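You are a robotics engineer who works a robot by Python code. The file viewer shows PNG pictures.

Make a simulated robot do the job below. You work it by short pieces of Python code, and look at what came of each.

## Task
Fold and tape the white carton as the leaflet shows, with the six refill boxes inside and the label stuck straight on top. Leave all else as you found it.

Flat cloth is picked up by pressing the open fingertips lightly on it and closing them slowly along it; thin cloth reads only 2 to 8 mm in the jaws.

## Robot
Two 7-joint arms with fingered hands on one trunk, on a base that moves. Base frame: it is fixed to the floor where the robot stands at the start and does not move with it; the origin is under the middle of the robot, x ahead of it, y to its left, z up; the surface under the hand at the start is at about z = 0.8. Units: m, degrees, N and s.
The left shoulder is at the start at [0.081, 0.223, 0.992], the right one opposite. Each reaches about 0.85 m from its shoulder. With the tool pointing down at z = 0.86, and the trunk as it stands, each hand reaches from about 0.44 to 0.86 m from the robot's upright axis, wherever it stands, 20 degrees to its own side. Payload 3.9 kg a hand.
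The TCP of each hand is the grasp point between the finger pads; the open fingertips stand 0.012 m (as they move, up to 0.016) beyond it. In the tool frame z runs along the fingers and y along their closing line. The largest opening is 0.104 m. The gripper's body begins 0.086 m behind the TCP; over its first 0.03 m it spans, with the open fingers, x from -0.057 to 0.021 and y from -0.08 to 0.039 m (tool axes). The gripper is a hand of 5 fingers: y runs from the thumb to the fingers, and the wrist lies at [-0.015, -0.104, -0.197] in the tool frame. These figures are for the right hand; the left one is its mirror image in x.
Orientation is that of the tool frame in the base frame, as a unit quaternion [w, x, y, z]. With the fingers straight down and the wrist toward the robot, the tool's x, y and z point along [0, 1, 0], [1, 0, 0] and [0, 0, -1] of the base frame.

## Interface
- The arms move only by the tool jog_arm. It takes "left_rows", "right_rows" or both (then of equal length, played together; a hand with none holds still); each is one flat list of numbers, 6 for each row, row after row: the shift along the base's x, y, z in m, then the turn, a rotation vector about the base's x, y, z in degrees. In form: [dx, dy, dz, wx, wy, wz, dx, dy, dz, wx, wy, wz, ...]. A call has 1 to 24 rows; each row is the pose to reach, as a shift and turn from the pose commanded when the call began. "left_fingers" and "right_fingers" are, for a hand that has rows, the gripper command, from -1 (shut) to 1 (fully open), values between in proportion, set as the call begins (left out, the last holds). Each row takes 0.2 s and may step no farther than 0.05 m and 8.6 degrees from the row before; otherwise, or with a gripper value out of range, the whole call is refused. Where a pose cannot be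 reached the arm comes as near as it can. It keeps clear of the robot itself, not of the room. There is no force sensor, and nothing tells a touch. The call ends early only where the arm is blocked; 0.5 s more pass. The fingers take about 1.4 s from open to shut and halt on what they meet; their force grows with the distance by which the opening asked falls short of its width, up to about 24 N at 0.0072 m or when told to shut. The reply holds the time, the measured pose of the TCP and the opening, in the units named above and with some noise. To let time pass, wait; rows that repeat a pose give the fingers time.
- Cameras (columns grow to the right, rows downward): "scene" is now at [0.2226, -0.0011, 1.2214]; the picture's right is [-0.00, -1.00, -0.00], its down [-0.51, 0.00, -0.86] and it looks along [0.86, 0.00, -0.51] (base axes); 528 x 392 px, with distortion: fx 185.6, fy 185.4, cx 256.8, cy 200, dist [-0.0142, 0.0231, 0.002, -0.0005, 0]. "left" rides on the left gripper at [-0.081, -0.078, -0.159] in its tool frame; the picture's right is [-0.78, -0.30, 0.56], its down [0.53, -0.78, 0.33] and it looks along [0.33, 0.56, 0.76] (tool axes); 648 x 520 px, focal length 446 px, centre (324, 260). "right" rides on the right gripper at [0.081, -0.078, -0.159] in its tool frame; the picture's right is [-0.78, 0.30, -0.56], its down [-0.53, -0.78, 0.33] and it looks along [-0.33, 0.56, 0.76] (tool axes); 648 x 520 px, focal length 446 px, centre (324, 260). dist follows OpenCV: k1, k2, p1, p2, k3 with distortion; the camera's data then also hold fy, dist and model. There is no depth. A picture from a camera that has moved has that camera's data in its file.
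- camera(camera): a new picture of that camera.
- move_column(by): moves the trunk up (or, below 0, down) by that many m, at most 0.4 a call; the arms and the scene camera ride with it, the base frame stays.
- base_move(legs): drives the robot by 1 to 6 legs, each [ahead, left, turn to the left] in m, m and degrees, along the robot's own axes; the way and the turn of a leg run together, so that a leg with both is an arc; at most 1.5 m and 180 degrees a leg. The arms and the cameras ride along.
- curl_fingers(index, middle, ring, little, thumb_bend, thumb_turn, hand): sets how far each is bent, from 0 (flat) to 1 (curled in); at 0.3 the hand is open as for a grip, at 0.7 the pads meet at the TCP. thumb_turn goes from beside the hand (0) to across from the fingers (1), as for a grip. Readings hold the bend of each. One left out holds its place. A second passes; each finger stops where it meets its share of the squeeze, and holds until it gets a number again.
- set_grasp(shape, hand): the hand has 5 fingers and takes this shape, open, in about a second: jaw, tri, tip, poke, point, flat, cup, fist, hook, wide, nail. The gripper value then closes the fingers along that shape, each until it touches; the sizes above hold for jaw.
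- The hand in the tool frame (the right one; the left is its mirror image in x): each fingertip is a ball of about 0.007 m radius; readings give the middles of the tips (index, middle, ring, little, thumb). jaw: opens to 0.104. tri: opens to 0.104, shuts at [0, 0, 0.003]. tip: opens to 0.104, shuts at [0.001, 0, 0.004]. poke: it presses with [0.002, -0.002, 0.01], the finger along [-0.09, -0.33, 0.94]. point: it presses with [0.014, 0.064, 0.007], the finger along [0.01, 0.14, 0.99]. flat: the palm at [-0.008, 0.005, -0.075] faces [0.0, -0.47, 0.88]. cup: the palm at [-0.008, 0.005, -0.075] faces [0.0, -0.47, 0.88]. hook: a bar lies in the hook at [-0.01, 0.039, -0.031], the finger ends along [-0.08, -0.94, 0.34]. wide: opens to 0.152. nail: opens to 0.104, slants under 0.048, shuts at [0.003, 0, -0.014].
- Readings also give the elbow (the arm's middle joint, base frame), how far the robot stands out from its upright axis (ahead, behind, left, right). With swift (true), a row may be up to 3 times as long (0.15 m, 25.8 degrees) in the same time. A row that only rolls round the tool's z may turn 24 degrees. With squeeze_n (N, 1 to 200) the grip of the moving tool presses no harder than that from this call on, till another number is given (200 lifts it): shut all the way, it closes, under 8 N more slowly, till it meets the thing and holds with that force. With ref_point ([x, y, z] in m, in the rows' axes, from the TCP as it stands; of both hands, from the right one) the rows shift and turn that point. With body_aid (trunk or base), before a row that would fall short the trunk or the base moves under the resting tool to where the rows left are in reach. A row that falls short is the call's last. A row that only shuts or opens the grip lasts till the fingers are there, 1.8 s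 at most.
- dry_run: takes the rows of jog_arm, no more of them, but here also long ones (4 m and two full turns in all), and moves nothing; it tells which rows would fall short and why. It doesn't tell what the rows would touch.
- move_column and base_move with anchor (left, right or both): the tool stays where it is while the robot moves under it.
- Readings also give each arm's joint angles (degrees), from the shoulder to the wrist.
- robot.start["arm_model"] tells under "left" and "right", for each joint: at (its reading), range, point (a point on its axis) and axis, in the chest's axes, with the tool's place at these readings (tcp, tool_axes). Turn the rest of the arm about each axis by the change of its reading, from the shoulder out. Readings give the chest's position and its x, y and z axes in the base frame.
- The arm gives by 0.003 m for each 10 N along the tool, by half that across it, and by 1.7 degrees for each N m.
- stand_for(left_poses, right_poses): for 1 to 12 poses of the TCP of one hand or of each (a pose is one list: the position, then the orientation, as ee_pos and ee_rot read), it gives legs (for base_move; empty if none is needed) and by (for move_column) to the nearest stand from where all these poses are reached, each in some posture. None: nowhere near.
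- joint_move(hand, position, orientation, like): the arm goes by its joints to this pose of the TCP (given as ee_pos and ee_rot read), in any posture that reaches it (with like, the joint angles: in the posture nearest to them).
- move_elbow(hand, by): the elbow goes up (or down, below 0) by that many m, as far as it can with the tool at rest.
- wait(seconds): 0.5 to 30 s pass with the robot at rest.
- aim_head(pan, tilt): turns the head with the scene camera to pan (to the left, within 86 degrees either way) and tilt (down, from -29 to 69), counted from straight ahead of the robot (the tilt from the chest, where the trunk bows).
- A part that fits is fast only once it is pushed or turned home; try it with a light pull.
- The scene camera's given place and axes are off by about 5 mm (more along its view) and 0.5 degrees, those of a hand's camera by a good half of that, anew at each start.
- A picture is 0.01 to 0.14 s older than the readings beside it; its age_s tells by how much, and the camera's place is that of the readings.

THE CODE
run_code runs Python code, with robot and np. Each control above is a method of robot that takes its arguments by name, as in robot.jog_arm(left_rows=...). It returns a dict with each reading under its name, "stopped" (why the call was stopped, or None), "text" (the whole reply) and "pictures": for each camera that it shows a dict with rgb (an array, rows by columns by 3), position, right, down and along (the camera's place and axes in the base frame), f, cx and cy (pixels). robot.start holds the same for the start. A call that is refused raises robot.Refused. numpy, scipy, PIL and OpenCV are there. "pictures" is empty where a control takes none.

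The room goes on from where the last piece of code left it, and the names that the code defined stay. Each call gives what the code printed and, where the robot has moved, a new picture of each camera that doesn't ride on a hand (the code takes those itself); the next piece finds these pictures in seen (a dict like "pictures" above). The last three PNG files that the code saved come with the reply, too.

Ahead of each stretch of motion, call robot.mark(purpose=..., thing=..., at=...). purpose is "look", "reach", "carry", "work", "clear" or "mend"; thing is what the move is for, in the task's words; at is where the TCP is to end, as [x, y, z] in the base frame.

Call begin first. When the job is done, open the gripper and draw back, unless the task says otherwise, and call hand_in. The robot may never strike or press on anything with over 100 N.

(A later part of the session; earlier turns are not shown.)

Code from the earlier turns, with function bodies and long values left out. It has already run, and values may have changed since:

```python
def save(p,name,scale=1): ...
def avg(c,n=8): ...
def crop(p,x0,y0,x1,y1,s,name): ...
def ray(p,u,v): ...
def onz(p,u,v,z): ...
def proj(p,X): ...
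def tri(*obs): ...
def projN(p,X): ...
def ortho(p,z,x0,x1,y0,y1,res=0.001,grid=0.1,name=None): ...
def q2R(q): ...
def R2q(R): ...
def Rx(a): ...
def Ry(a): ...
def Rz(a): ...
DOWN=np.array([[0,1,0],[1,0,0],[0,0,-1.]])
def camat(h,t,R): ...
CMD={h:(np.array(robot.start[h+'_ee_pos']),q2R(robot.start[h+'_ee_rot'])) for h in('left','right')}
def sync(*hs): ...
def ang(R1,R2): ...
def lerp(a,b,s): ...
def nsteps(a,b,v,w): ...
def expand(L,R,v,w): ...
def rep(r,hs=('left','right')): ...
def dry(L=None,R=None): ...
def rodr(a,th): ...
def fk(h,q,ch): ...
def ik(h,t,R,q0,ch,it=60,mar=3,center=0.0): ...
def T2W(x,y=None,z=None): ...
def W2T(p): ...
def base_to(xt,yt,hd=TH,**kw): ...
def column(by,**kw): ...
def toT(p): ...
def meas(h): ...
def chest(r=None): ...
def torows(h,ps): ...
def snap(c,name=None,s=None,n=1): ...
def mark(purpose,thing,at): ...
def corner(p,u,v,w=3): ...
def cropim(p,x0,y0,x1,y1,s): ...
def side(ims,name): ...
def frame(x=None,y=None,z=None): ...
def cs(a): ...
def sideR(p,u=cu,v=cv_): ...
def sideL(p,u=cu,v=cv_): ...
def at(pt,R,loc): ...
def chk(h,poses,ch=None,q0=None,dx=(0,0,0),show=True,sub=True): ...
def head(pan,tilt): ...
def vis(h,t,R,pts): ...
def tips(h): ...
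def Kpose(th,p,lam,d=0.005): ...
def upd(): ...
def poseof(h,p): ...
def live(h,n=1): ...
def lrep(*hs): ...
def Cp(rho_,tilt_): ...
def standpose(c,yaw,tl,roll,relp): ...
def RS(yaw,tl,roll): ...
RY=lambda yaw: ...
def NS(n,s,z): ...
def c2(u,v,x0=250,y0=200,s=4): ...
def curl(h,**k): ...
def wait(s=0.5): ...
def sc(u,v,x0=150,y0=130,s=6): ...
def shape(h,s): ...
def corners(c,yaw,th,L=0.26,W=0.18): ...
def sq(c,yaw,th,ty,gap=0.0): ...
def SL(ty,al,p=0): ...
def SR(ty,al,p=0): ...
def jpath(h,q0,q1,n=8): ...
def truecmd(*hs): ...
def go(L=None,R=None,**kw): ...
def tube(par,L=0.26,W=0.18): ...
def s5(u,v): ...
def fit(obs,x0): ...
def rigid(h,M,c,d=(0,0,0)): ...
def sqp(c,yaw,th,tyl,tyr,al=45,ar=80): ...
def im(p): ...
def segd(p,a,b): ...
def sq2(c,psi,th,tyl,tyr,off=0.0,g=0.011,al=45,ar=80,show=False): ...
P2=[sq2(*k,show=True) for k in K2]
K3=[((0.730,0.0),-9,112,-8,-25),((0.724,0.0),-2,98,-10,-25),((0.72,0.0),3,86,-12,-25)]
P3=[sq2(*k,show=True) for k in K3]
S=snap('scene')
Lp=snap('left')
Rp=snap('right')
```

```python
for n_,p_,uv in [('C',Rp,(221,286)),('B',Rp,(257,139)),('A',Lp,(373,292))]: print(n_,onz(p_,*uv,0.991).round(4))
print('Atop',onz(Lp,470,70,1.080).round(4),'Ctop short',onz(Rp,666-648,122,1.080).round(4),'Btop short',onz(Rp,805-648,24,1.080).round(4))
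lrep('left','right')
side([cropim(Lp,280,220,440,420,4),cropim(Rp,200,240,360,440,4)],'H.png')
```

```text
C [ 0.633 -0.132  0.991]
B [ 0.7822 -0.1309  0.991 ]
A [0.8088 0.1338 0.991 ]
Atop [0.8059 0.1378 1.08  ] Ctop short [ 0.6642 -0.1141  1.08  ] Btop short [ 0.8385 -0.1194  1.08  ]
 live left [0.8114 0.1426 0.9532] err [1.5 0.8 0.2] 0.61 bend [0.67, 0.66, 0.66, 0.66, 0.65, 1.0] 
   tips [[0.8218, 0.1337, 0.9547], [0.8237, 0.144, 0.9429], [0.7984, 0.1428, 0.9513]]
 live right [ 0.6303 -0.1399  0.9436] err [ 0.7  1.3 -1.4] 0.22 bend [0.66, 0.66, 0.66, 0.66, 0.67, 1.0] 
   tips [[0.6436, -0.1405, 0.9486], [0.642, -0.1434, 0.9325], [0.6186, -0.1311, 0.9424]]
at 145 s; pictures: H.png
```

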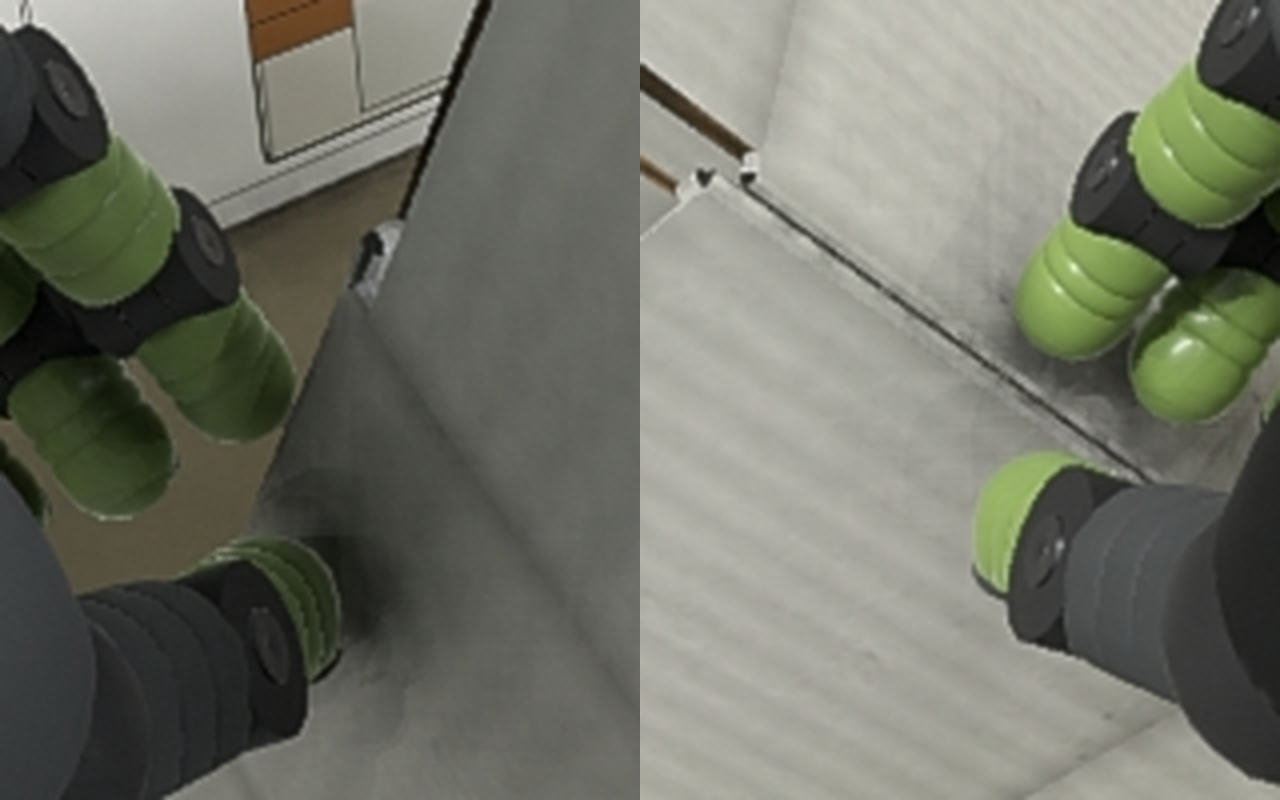

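```python
AM=robot.start['arm_model']
for h in AM:
    try: print(h,[j['range'] for j in AM[h]['joints']])
    except Exception as e: print(AM[h])
def PD(h,yaw,sl,p=0):
    # palm-down: yaw toward inward, then slant inward
    s=1 if h=='right' else -1
    return Rx(s*sl)@Ry(-p)@Rz(s*yaw)@DOWN
for h,s in(('right',-1),('left',1)):
  for yaw in(45,60,75,90):
    for sl in(0,15,30):
        R_=PD(h,yaw,sl); P_=at((0.721,s*0.08,0.96),R_,(0.012*s,0.059,0.003))
        P0=at((0.721,s*0.15,1.06),PD(h,yaw,sl+15),(0.012*s,0.059,0.003))
        q,w_=chk(h,[P0,P_],show=False); print(h,yaw,sl,np.round(q).astype(int),round(w_,1))
```

```text
{'at': [116.35, 28.21, -63.45, 102.83, -109.32, 107.61, -113.58], 'range': [[-66.0, 170.0], [-23.0, 147.0], [-147.0, 147.0], [2.0, 144.0], [-164.0, 164.0], [-115.0, 115.0], [-172.0, 172.0]], 'point': [[0.0372, 0.1545, 0.0], [0.0373, 0.224, -0.0001], [0.1148, 0.2705, 0.0385], [0.2992, 0.3631, 0.1404], [0.3153, 0.2844, 0.1979], [0.3151, 0.1048, 0.2981], [0.3583, 0.1048, 0.264]], 'axis': [[-0.0002, -1.0, 0.0009], [-0.4462, 0.0009, 0.8949], [-0.7888, -0.4728, -0.3928], [0.5881, -0.3947, -0.7059], [0.001, 0.8731, -0.4875], [0.5686, 0.4005, 0.7185], [-0.7844, 0.0007, 0.6203]], 'slides': [False, False, False, False, False, False, False], 'tcp': [0.4661, 0.0896, 0.1337], 'tool_axes': [[0.0002, 1.0, -0.0009], [0.9674, 0.0, 0.2531], [0.2531, -0.0009, -0.9674]]}
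{'at': [87.67, 55.99, -35.43, 111.52, -113.5, 104.63, -141.27], 'range': [[-66.0, 170.0], [-23.0, 147.0], [-147.0, 147.0], [2.0, 144.0], [-164.0, 164.0], [-115.0, 115.0], [-172.0, 172.0]], 'point': [[0.0372, -0.1526, 0.0003], [0.0372, -0.2221, 0.0003], [0.0921, -0.3036, -0.0017], [0.2304, -0.4872, 0.0096], [0.2708, -0.4416, 0.0874], [0.3264, -0.3169, 0.2412], [0.3695, -0.317, 0.207]], 'axis': [[-0.0002, -1.0, 0.0009], [-0.0379, -0.0009, -0.9993], [0.5588, -0.8291, -0.0204], [-0.6531, -0.4551, 0.6053], [0.2706, 0.6063, 0.7478], [-0.3883, 0.7795, -0.4915], [0.784, -0.0009, -0.6208]], 'slides': [False, False, False, False, False, False, False], 'tcp': [0.4773, -0.3022, 0.0767], 'tool_axes': [[0.0002, 1.0, -0.0013], [0.9676, 0.0002, 0.2526], [0.2526, -0.0013, -0.9676]]}
right 45 0 [  87   45  -87  115 -111   58 -150] 0.3
right 45 15 [  77   53  -82  116 -108   42 -155] 10.1
right 45 30 [  70   57  -83  113  -95   23 -168] 48.1
right 60 0 [ 117   41 -126  111  -87   30 -169] 32.1
right 60 15 [ 108   51 -121  113  -94   19 -169] 45.7
right 60 30 [ 111   45 -139  104 -144  -20 -114] 0.0
right 75 0 [ 128   31 -144  114  -92   11 -169] 74.7
right 75 15 [ 117   37 -144   98 -161  -26 -105] 15.3
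right 75 30 [ 109   41 -141   94 -153  -36 -116] 0.0
right 90 0 [ 117   30 -144   94 -161  -29 -114] 58.9
right 90 15 [ 114   32 -144   86 -161  -42 -115] 21.9
right 90 30 [ 107   36 -140   82 -158  -51 -121] 0.0
left 45 0 [  91   56  -93  116 -103   52 -161] 14.9
left 45 15 [  97   62 -107  115  -91   29 -169] 53.9
left 45 30 [  89   65 -105  117  -90   15 -169] 57.6
left 60 0 [ 120   52 -129  116  -95   31 -169] 57.7
left 60 15 [ 123   50 -144  117  -93    6 -169] 68.7
left 60 30 [ 114   52 -144  101 -157  -29 -105] 116.7
left 75 0 [ 128   41 -144  117 -100   16 -169] 97.1
left 75 15 [ 114   45 -144   94 -161  -33 -112] 36.6
left 75 30 [ 111   47 -144   90 -160  -45 -113] 0.0
left 90 0 [ 125   40 -144  117 -111   13 -169] 128.1
left 90 15 [ 110   39 -144   79 -161  -53 -119] 39.8
left 90 30 [ 108   41 -144   77 -161  -60 -121] 0.0
at 145 s; pictures: none, as the robot has not moved
```

```python
TIPS=np.array([[0.006,0.0125,0.0035],[-0.011,0.0125,0.0045],[-0.0275,0.013,0.0005],[-0.043,0.014,-0.012],[0,-0.013,0.003]])
def sflap(h,c,phi,rt,sl=32,gap=0.0,yaw=0,hz=0.991,half=0.1315,dx=0.02):
    # TCP pose that holds the short flap at phi (deg from upright); rt = TCP's distance along the flap from the crease
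    s=1 if h=='left' else -1; R_=(SL if h=='left' else SR)(0,sl); co,si=cs(phi)
    e=np.array([0,-s*si,co]); n=np.array([0,s*co,si]); T_=TIPS*[-s,1,1]
    off=0.0085+gap-min((T_@R_.T)@n)
    t=np.array([dx,s*half,0])+e*rt+n*off; M=Rz(yaw)
    return (np.array([c[0],c[1],hz])+M@t,M@R_)
c0=(0.721,0.001)
PH=[(0,0.068),(20,0.070),(40,0.072),(60,0.073),(80,0.076),(95,0.078),(110,0.078),(122,0.078),(133,0.078)]
FL=[sflap('left',c0,*p) for p in PH]; FR=[sflap('right',c0,*p) for p in PH]
for a,b in zip(FL,FR): print(a[0].round(4),b[0].round(4))
L0=[(CMD['left'][0]+[0.006,0.014,0.004],SL(-11,45)),((0.77,0.165,1.02),SL(-4,37)),sflap('left',c0,0,0.068,gap=0.014)]
R0=[(CMD['right'][0]+[-0.004,-0.016,0.004],SR(-23,77)),((0.69,-0.168,1.01),SR(-10,50)),sflap('right',c0,0,0.068,gap=0.014)]
_=dry(L=L0+FL,R=R0+FR)
_=chk('left',L0+FL); _=chk('right',R0+FR)
```

```text
[0.741  0.1479 1.059 ] [ 0.741  -0.1459  1.059 ]
[0.741  0.1226 1.0619] [ 0.741  -0.1206  1.0619]
[0.741  0.0967 1.055 ] [ 0.741  -0.0947  1.055 ]
[0.741  0.076  1.0391] [ 0.741  -0.074   1.0391]
[0.741  0.061  1.0232] [ 0.741  -0.059   1.0232]
[0.741  0.0526 1.0096] [ 0.741  -0.0506  1.0096]
[0.741  0.0472 0.9972] [ 0.741  -0.0452  0.9972]
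[0.741  0.0442 0.9852] [ 0.741  -0.0422  0.9852]
[0.741  0.0434 0.9721] [ 0.741  -0.0414  0.9721]
every row is in reach
left fingertips at the last pose, as now bent (base frame): [[0.73, -0.189, 0.972], [0.734, -0.175, 0.963], [0.74, -0.159, 0.957], [0.747, -0.143, 0.96], [0.708, -0.176, 0.97]]
right fingertips at the last pose, as now bent (base frame): [[0.709, -0.255, 0.971], [0.705, -0.269, 0.963], [0.701, -0.285, 0.957], [0.697, -0.303, 0.959], [0.683, -0.253, 0.969]]
l 0 [  60   45  -53   74  -79   52 -166] err 0mm 0.0deg elbow [0.45 0.41 1.06] wrist [0.74 0.32 1.09]
l 1 [  69   57  -59   97  -94   52 -139] err 0mm 0.0deg elbow [0.42 0.46 1.11] wrist [0.67 0.3  1.17]
l 2 [  77   61  -63  107 -101   59 -124] err 0mm 0.0deg elbow [0.41 0.47 1.14] wrist [0.64 0.28 1.22]
l 3 [  79   59  -66  107 -102   58 -121] err 0mm 0.0deg elbow [0.42 0.46 1.14] wrist [0.64 0.27 1.22]
l 4 [  82   57  -69  108 -105   58 -117] err 0mm 0.0deg elbow [0.43 0.45 1.15] wrist [0.64 0.24 1.22]
l 5 [  83   54  -72  109 -108   58 -112] err 0mm 0.0deg elbow [0.45 0.44 1.15] wrist [0.64 0.21 1.21]
l 6 [  83   51  -75  110 -112   56 -107] err 0mm 0.0deg elbow [0.46 0.43 1.15] wrist [0.64 0.19 1.2 ]
l 7 [  83   49  -78  110 -115   54 -104] err 0mm 0.0deg elbow [0.47 0.43 1.15] wrist [0.64 0.18 1.18]
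l 8 [  83   48  -80  110 -118   53 -102] err 0mm 0.0deg elbow [0.47 0.42 1.14] wrist [0.64 0.17 1.17]
l 9 [  82   48  -81  109 -120   52 -101] err 0mm 0.0deg elbow [0.47 0.42 1.14] wrist [0.64 0.16 1.16]
l 10 [  81   47  -82  109 -122   51 -100] err 0mm 0.0deg elbow [0.47 0.42 1.13] wrist [0.64 0.16 1.14]
l 11 [  80   47  -82  109 -123   50  -99] err 0mm 0.0deg elbow [0.47 0.42 1.13] wrist [0.64 0.16 1.13]
r 0 [ -14   19   -2  132 -137   37 -120] err 0mm 0.0deg elbow [ 0.18 -0.37  0.87] wrist [ 0.45 -0.3   0.98]
r 1 [  28   45  -20  125 -128   64 -107] err 0mm 0.0deg elbow [ 0.36 -0.48  0.97] wrist [ 0.56 -0.31  1.13]
r 2 [  68   48  -51  109 -114   69 -115] err 0mm 0.0deg elbow [ 0.46 -0.49  1.1 ] wrist [ 0.64 -0.28  1.22]
r 3 [  73   48  -58  110 -114   66 -112] err 0mm 0.0deg elbow [ 0.46 -0.49  1.11] wrist [ 0.64 -0.26  1.22]
r 4 [  78   46  -64  109 -115   65 -107] err 0mm 0.0deg elbow [ 0.48 -0.48  1.13] wrist [ 0.64 -0.24  1.22]
r 5 [  81   43  -70  109 -117   63 -102] err 0mm 0.0deg elbow [ 0.49 -0.47  1.14] wrist [ 0.64 -0.21  1.21]
r 6 [  83   41  -75  109 -120   61  -98] err 0mm 0.0deg elbow [ 0.5  -0.46  1.14] wrist [ 0.64 -0.19  1.2 ]
r 7 [  84   39  -78  108 -122   59  -95] err 0mm 0.0deg elbow [ 0.51 -0.45  1.14] wrist [ 0.64 -0.18  1.18]
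r 8 [  84   38  -81  108 -124   57  -92] err 0mm 0.0deg elbow [ 0.51 -0.44  1.14] wrist [ 0.64 -0.17  1.17]
r 9 [  84   37  -83  107 -126   56  -91] err 0mm 0.0deg elbow [ 0.51 -0.44  1.14] wrist [ 0.64 -0.16  1.16]
r 10 [  83   37  -85  107 -128   54  -89] err 0mm 0.0deg elbow [ 0.51 -0.44  1.14] wrist [ 0.64 -0.16  1.14]
r 11 [  82   37  -86  107 -130   53  -89] err 0mm 0.0deg elbow [ 0.51 -0.44  1.13] wrist [ 0.64 -0.16  1.13]
at 145 s; pictures: scene
```

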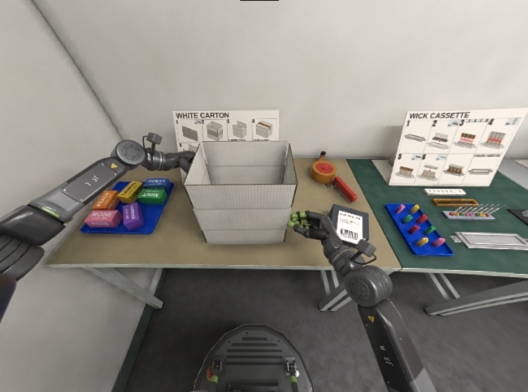

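```python
mark('reach','short bottom flaps of the white carton',R0[-1][0])
go(L=L0,R=R0,v=[0.007,0.03,0.03])
S=snap('scene',n=2); Lp=snap('left'); Rp=snap('right')
side([im(Lp),im(Rp)],'H.png')
ortho(S,1.083,0.55,0.95,-0.22,0.22,res=0.0005,grid=0.05,name='O.png')
```

```text
t 148.6
 left: pos [0.7402 0.1596 1.06  ] err [-0.8 -2.3  1. ]mm 0.4deg w=0.0117 q=[76.1, 60.8, -61.8, 107.5, -100.8, 59.1, -123.6]
 right: pos [ 0.7429 -0.1587  1.058 ] err [ 1.9  1.2 -1. ]mm 0.3deg w=0.0085 q=[52.0, 31.7, -24.0, 109.8, -126.1, 88.8, -126.2]
at 149 s; pictures: scene, H.png, O.png
```

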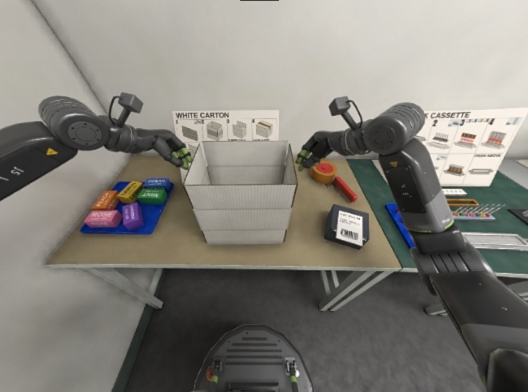

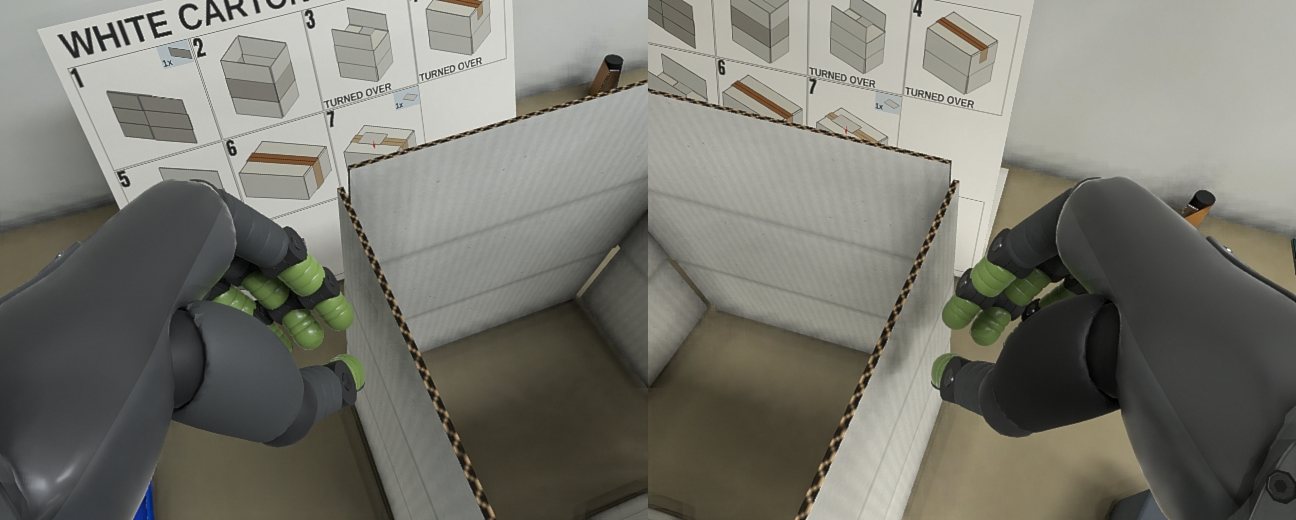

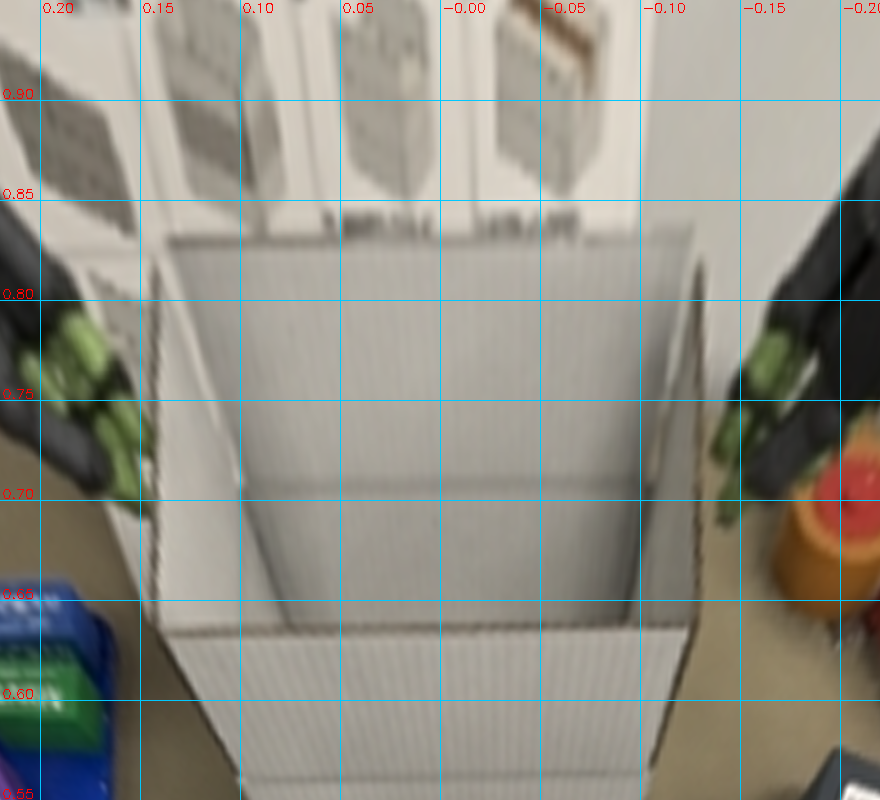

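```python
mark('work','short bottom flaps of the white carton',FR[6][0])
go(L=FL[:7],R=FR[:7],v=0.014)
lrep('left','right')
S=snap('scene'); Lp=snap('left'); Rp=snap('right')
side([im(Lp),im(Rp)],'H.png')
side([cropim(S,140,100,350,270,5)],'S.png')
```

```text
t 151.5
 left: pos [0.741  0.0477 0.9997] err [0.  0.4 2.5]mm 0.2deg w=0.0102 q=[73.3, 46.0, -69.2, 109.8, -121.4, 58.2, -104.4]
 right: pos [ 0.7409 -0.0453  1.    ] err [-0.1 -0.1  2.8]mm 0.7deg w=0.0111 q=[50.2, 19.6, -37.6, 108.0, -142.3, 83.7, -117.4]
 live left [0.7417 0.0469 0.9984] err [ 0.7 -0.4  1.2] 0.45 bend [0.66, 0.66, 0.65, 0.66, 0.66, 1.0] 
   tips [[0.7537, 0.0402, 0.9983], [0.7534, 0.0531, 0.9891], [0.7289, 0.0448, 0.9959]]
 live right [ 0.7421 -0.0439  0.9994] err [1.1 1.3 2.2] 0.52 bend [0.66, 0.66, 0.66, 0.67, 0.65, 1.0] 
   tips [[0.7544, -0.0369, 0.999], [0.7542, -0.0511, 0.9908], [0.7296, -0.0416, 0.9969]]
at 151 s; pictures: scene, H.png, S.png
```

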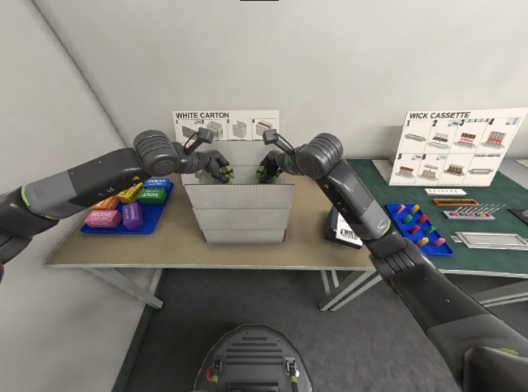

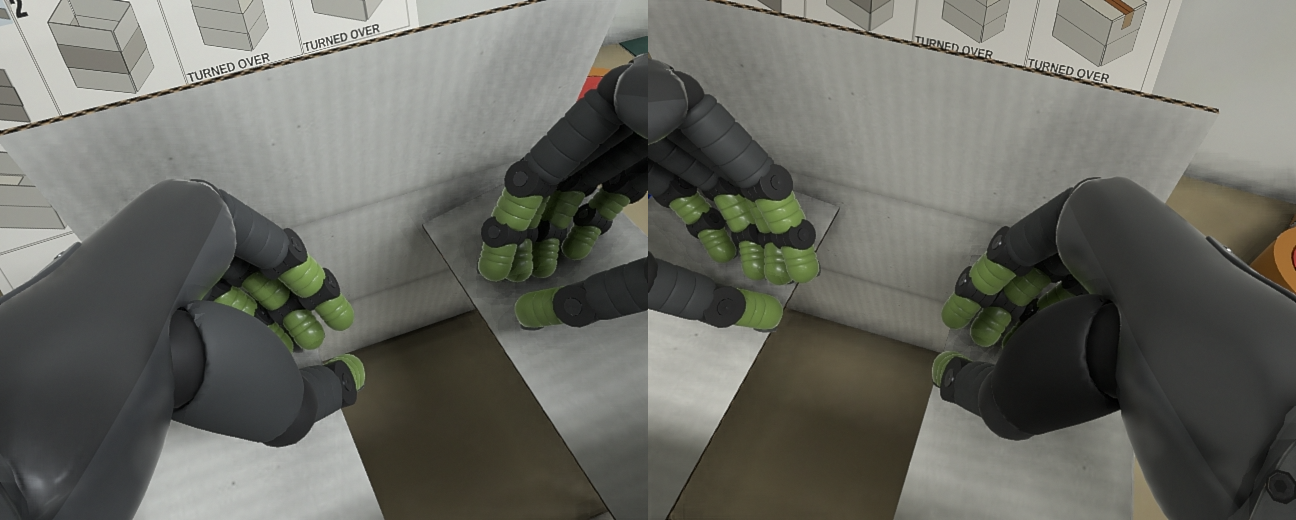

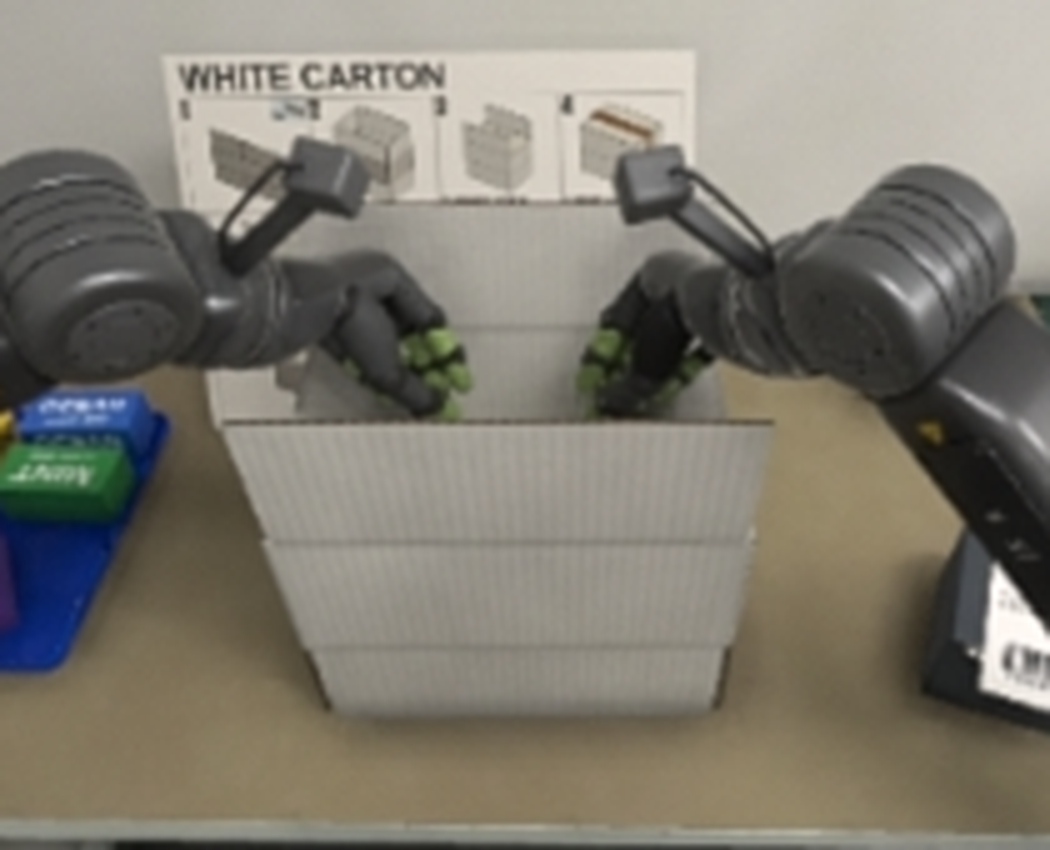

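```python
def onplane(p,u,v,ax,val):
    o=np.array(p['position']); q=onz(p,u,v,0.0) ; d=q-o
    return o+d*(val-o[ax])/d[ax]
a=onplane(Lp,423,226,0,0.808); b=onplane(Rp,191,207,0,0.808); print(a,b)
print(np.degrees(np.arctan2(0.991-a[2],a[1]+0.1305))+90, np.degrees(np.arctan2(0.991-b[2],0.1325-b[1]))+90)
```

```text
[ 0.808  -0.0297  0.9685] [0.808  0.0521 0.9783]
102.60470918108048 98.95036007938886
at 151 s; pictures: none, as the robot has not moved
```

```python
def linetri(p1,a1,b1,p2,a2,b2,xs=(0.68,0.72,0.80),ax=0):
    N=[];Dd=[]
    for p,a,b in((p1,a1,b1),(p2,a2,b2)):
        o=np.array(p['position']); n=np.cross(onz(p,*a,0)-o,onz(p,*b,0)-o); n/=np.linalg.norm(n); N.append(n); Dd.append(n@o)
    e=np.eye(3)[ax]
    return np.array([np.linalg.solve(np.array(N+[e]),np.array(Dd+[x])) for x in xs])
print(linetri(Lp,(342,408),(385,519),Rp,(191,207),(20,519)).round(4))
print(linetri(Lp,(423,226),(612,519),Rp,(277,400),(245,519)).round(4))
print('far flap top',linetri(Lp,(0,133),(545,0),Rp,(20,0),(570,111),xs=(-0.1,0,0.1),ax=1).round(4))
print(onz(Rp,570,111,1.083))
```

```text
[[0.68   0.0471 0.971 ]
 [0.72   0.0492 0.9721]
 [0.8    0.0536 0.9744]]
[[ 0.68   -0.0364  0.9686]
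 [ 0.72   -0.0329  0.9714]
 [ 0.8    -0.0259  0.9772]]
far flap top [[ 1.0032 -0.1     0.9689]
 [ 1.3748  0.      0.7366]
 [ 1.7465  0.1     0.5042]]
[ 0.8182 -0.1092  1.083 ]
at 151 s; pictures: none, as the robot has not moved
```

```python
mark('work','short bottom flaps of the white carton',FR[8][0])
go(L=FL[7:],R=FR[7:],v=0.008)
lrep('left','right')
S=snap('scene'); Lp=snap('left'); Rp=snap('right')
side([im(Lp),im(Rp)],'H.png')
side([cropim(S,140,100,350,270,5)],'S.png')
```

```text
t 152.8
 left: pos [0.741  0.0431 0.9751] err [-0.  -0.3  3. ]mm 0.1deg w=0.0103 q=[70.5, 45.5, -70.3, 109.4, -124.9, 55.9, -103.5]
 right: pos [ 0.7408 -0.0382  0.9757] err [-0.2  3.2  3.6]mm 0.6deg w=0.0111 q=[47.3, 19.3, -38.6, 107.3, -144.6, 80.5, -118.1]
 live left [0.7401 0.0434 0.9744] err [-0.9 -0.   2.2] 0.35 bend [0.66, 0.66, 0.66, 0.66, 0.66, 1.0] 
   tips [[0.7521, 0.0367, 0.9743], [0.7518, 0.0497, 0.9652], [0.7273, 0.0414, 0.9719]]
 live right [ 0.7416 -0.0373  0.975 ] err [0.6 4.1 2.9] 0.76 bend [0.66, 0.66, 0.66, 0.65, 0.65, 1.0] 
   tips [[0.7539, -0.0303, 0.9746], [0.7538, -0.0444, 0.9664], [0.7291, -0.035, 0.9724]]
at 153 s; pictures: scene, H.png, S.png
```

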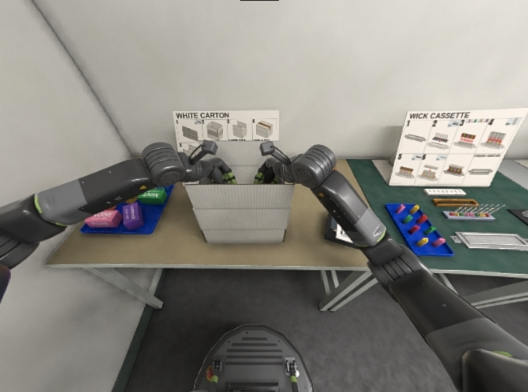

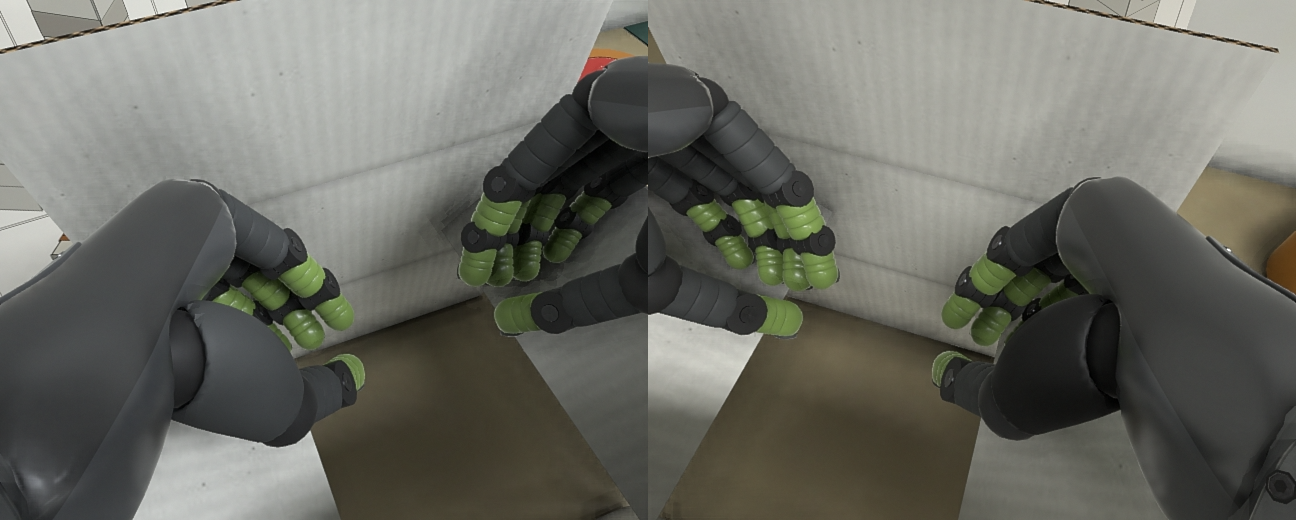

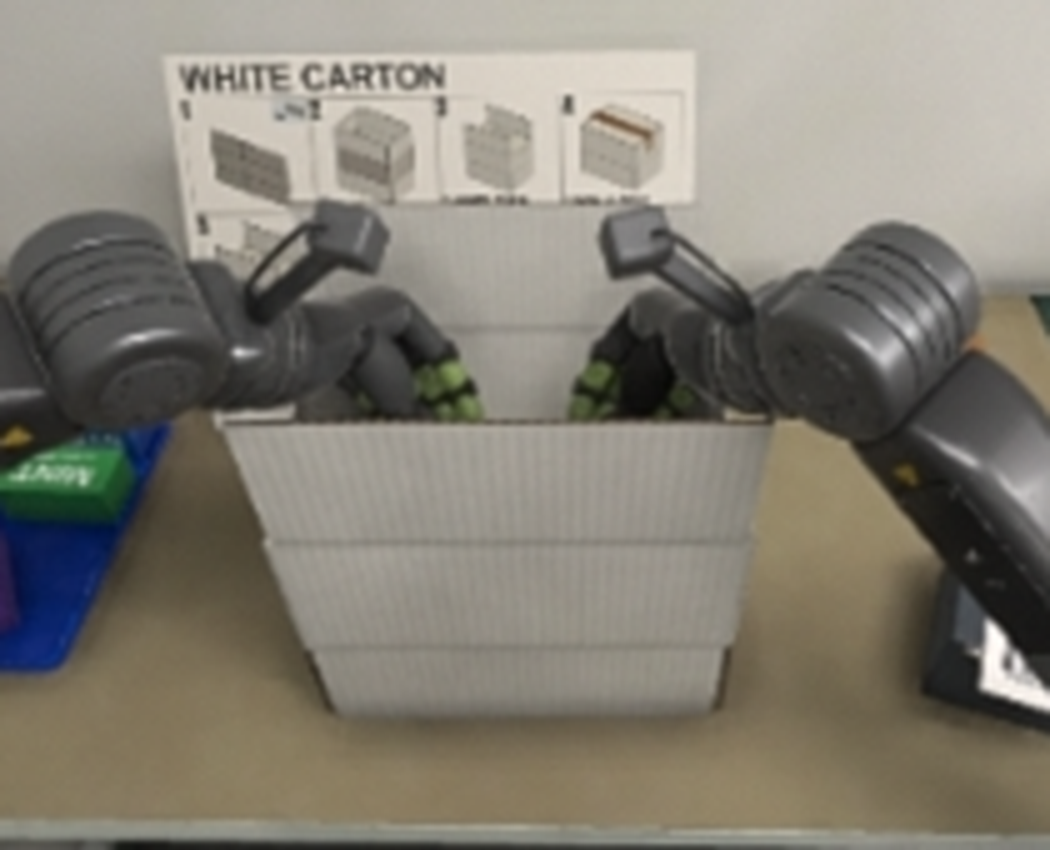

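```python
a=linetri(Lp,(311,432),(341,519),Rp,(760-648,342),(662-648,519)); b=linetri(Lp,(513,340),(628,519),Rp,(978-648,414),(959-648,519))
print(a.round(4),b.round(4))
print(np.degrees(np.arctan2(0.991-a[1,2],0.1325-a[1,1]))+90,np.degrees(np.arctan2(0.991-b[1,2],b[1,1]+0.1305))+90)
```

```text
[[0.68   0.0601 0.9375]
 [0.72   0.0624 0.9389]
 [0.8    0.0671 0.9416]] [[ 0.68   -0.0568  0.9235]
 [ 0.72   -0.052   0.9305]
 [ 0.8    -0.0426  0.9446]]
126.62710294043472 127.60871578848702
at 153 s; pictures: none, as the robot has not moved
```

```python
up=[(139,0.079),(110,0.080),(85,0.078),(68,0.075)]
UL=[sflap('left',c0,*p) for p in up]; UR=[sflap('right',c0,*p) for p in up]
mark('work','short bottom flaps of the white carton',UR[0][0])
go(L=UL[:1],R=UR[:1],v=0.004,quiet=True)
mark('clear','short bottom flaps of the white carton',UR[-1][0])
go(L=UL[1:],R=UR[1:],v=0.014)
S=snap('scene'); Lp=snap('left'); Rp=snap('right')
side([im(Lp),im(Rp)],'H.png')
side([cropim(S,140,100,350,270,5)],'S.png')
```

```text
t 156.1
 left: pos [0.7427 0.0674 1.0343] err [ 1.7 -1.1  1.4]mm 0.5deg w=0.0103 q=[76.3, 48.9, -66.6, 110.2, -115.2, 60.5, -107.8]
 right: pos [ 0.7415 -0.0653  1.0328] err [ 0.5  1.3 -0.1]mm 0.3deg w=0.011 q=[53.3, 21.5, -34.4, 109.0, -137.6, 87.3, -118.0]
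at 156 s; pictures: scene, H.png, S.png
```

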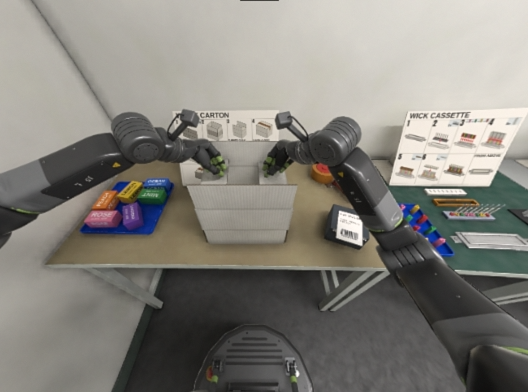

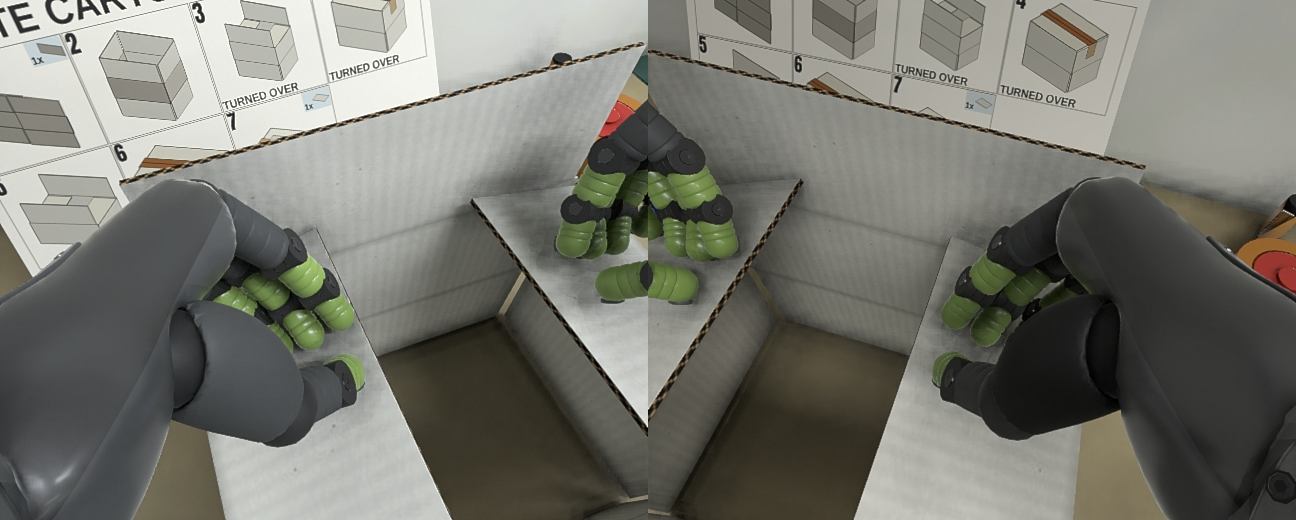

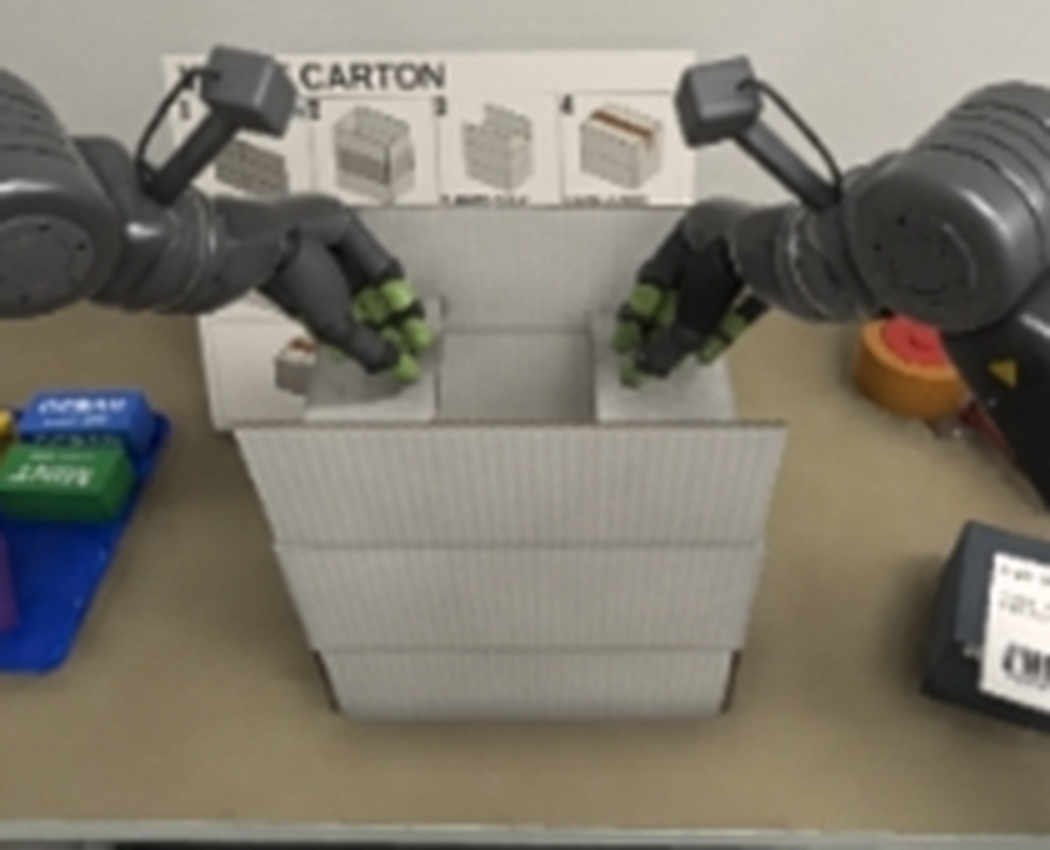

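```python
a=linetri(Lp,(317,230),(447,519),Rp,(800-648,181),(0,412)); b=linetri(Lp,(474,200),(647,423),Rp,(951-648,238),(855-648,519))
print(a.round(4),b.round(4))
print(tri((Lp,317,230),(Rp,152,181)),tri((Lp,474,200),(Rp,303,238)))
lrep('left','right'); print(tips('left').round(4),tips('right').round(4))
side([cropim(Lp,440,130,648,330,3),cropim(Rp,0,130,208,330,3)],'H.png')
```

```text
[[0.68   0.0492 1.019 ]
 [0.72   0.051  1.0196]
 [0.8    0.0548 1.0209]] [[ 0.68   -0.0443  1.015 ]
 [ 0.72   -0.0418  1.0151]
 [ 0.8    -0.037   1.0153]]
(array([0.8114, 0.0554, 1.0211]), [0.0, 0.0]) (array([ 0.8064, -0.0366,  1.0153]), [0.0001, 0.0001])
 live left [0.7412 0.0692 1.0325] err [ 0.2  0.7 -0.4] 0.44 bend [0.66, 0.66, 0.66, 0.66, 0.66, 1.0] 
   tips [[0.7532, 0.0625, 1.0324], [0.7529, 0.0755, 1.0233], [0.7284, 0.0671, 1.0301]]
 live right [ 0.7431 -0.0639  1.0317] err [ 2.1  2.6 -1.1] 0.2 bend [0.66, 0.66, 0.66, 0.66, 0.65, 1.0] 
   tips [[0.7555, -0.0569, 1.0313], [0.7553, -0.071, 1.023], [0.7307, -0.0615, 1.0293]]
[[0.7547 0.0608 1.0342]
 [0.7543 0.0737 1.0251]
 [0.7552 0.0914 1.0199]
 [0.7576 0.1098 1.0209]
 [0.7299 0.0653 1.0319]] [[ 0.7538 -0.0583  1.0324]
 [ 0.7535 -0.0724  1.024 ]
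 [ 0.7544 -0.0889  1.0178]
 [ 0.7565 -0.1084  1.0201]
 [ 0.729  -0.0629  1.0303]]
at 156 s; pictures: H.png
```

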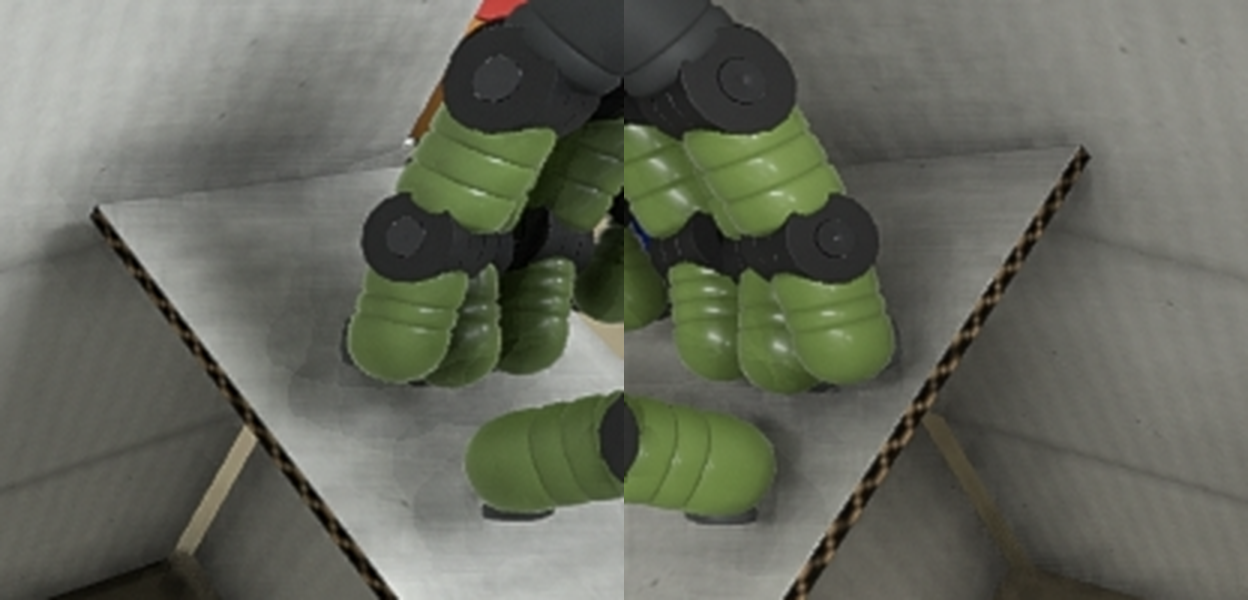

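```python
tR,RR=live('right')
for nm,a,b in(('PIP',(606,156),(352,240)),('DIP',(575,209),(320,287))):
    p_,e_=tri((Lp,*a),(Rp,*b)); print(nm,(RR.T@(p_-tR)).round(4),e_)
side([cropim(Rp,270,160,480,450,3),cropim(Lp,540,80,648,330,3)],'H.png')
ortho(S,1.083,0.55,0.95,-0.22,0.22,res=0.0005,grid=0.05,name='O.png')
print(onz(Lp,122,182,1.083),onz(Lp,643,44,1.083),onz(Rp,1145-648,166,1.083),tri((Lp,643,44),(Rp,497,166)))
```

```text
PIP [ 0.0176  0.0278 -0.0343] [0.0008, 0.0008]
DIP [ 0.0118  0.0197 -0.0085] [0.0008, 0.0008]
[0.8141 0.1336 1.083 ] [ 0.8197 -0.117   1.083 ] [ 0.8203 -0.1156  1.083 ] (array([ 0.8184, -0.1152,  1.0843]), [0.0002, 0.0002])
at 156 s; pictures: H.png, O.png
```

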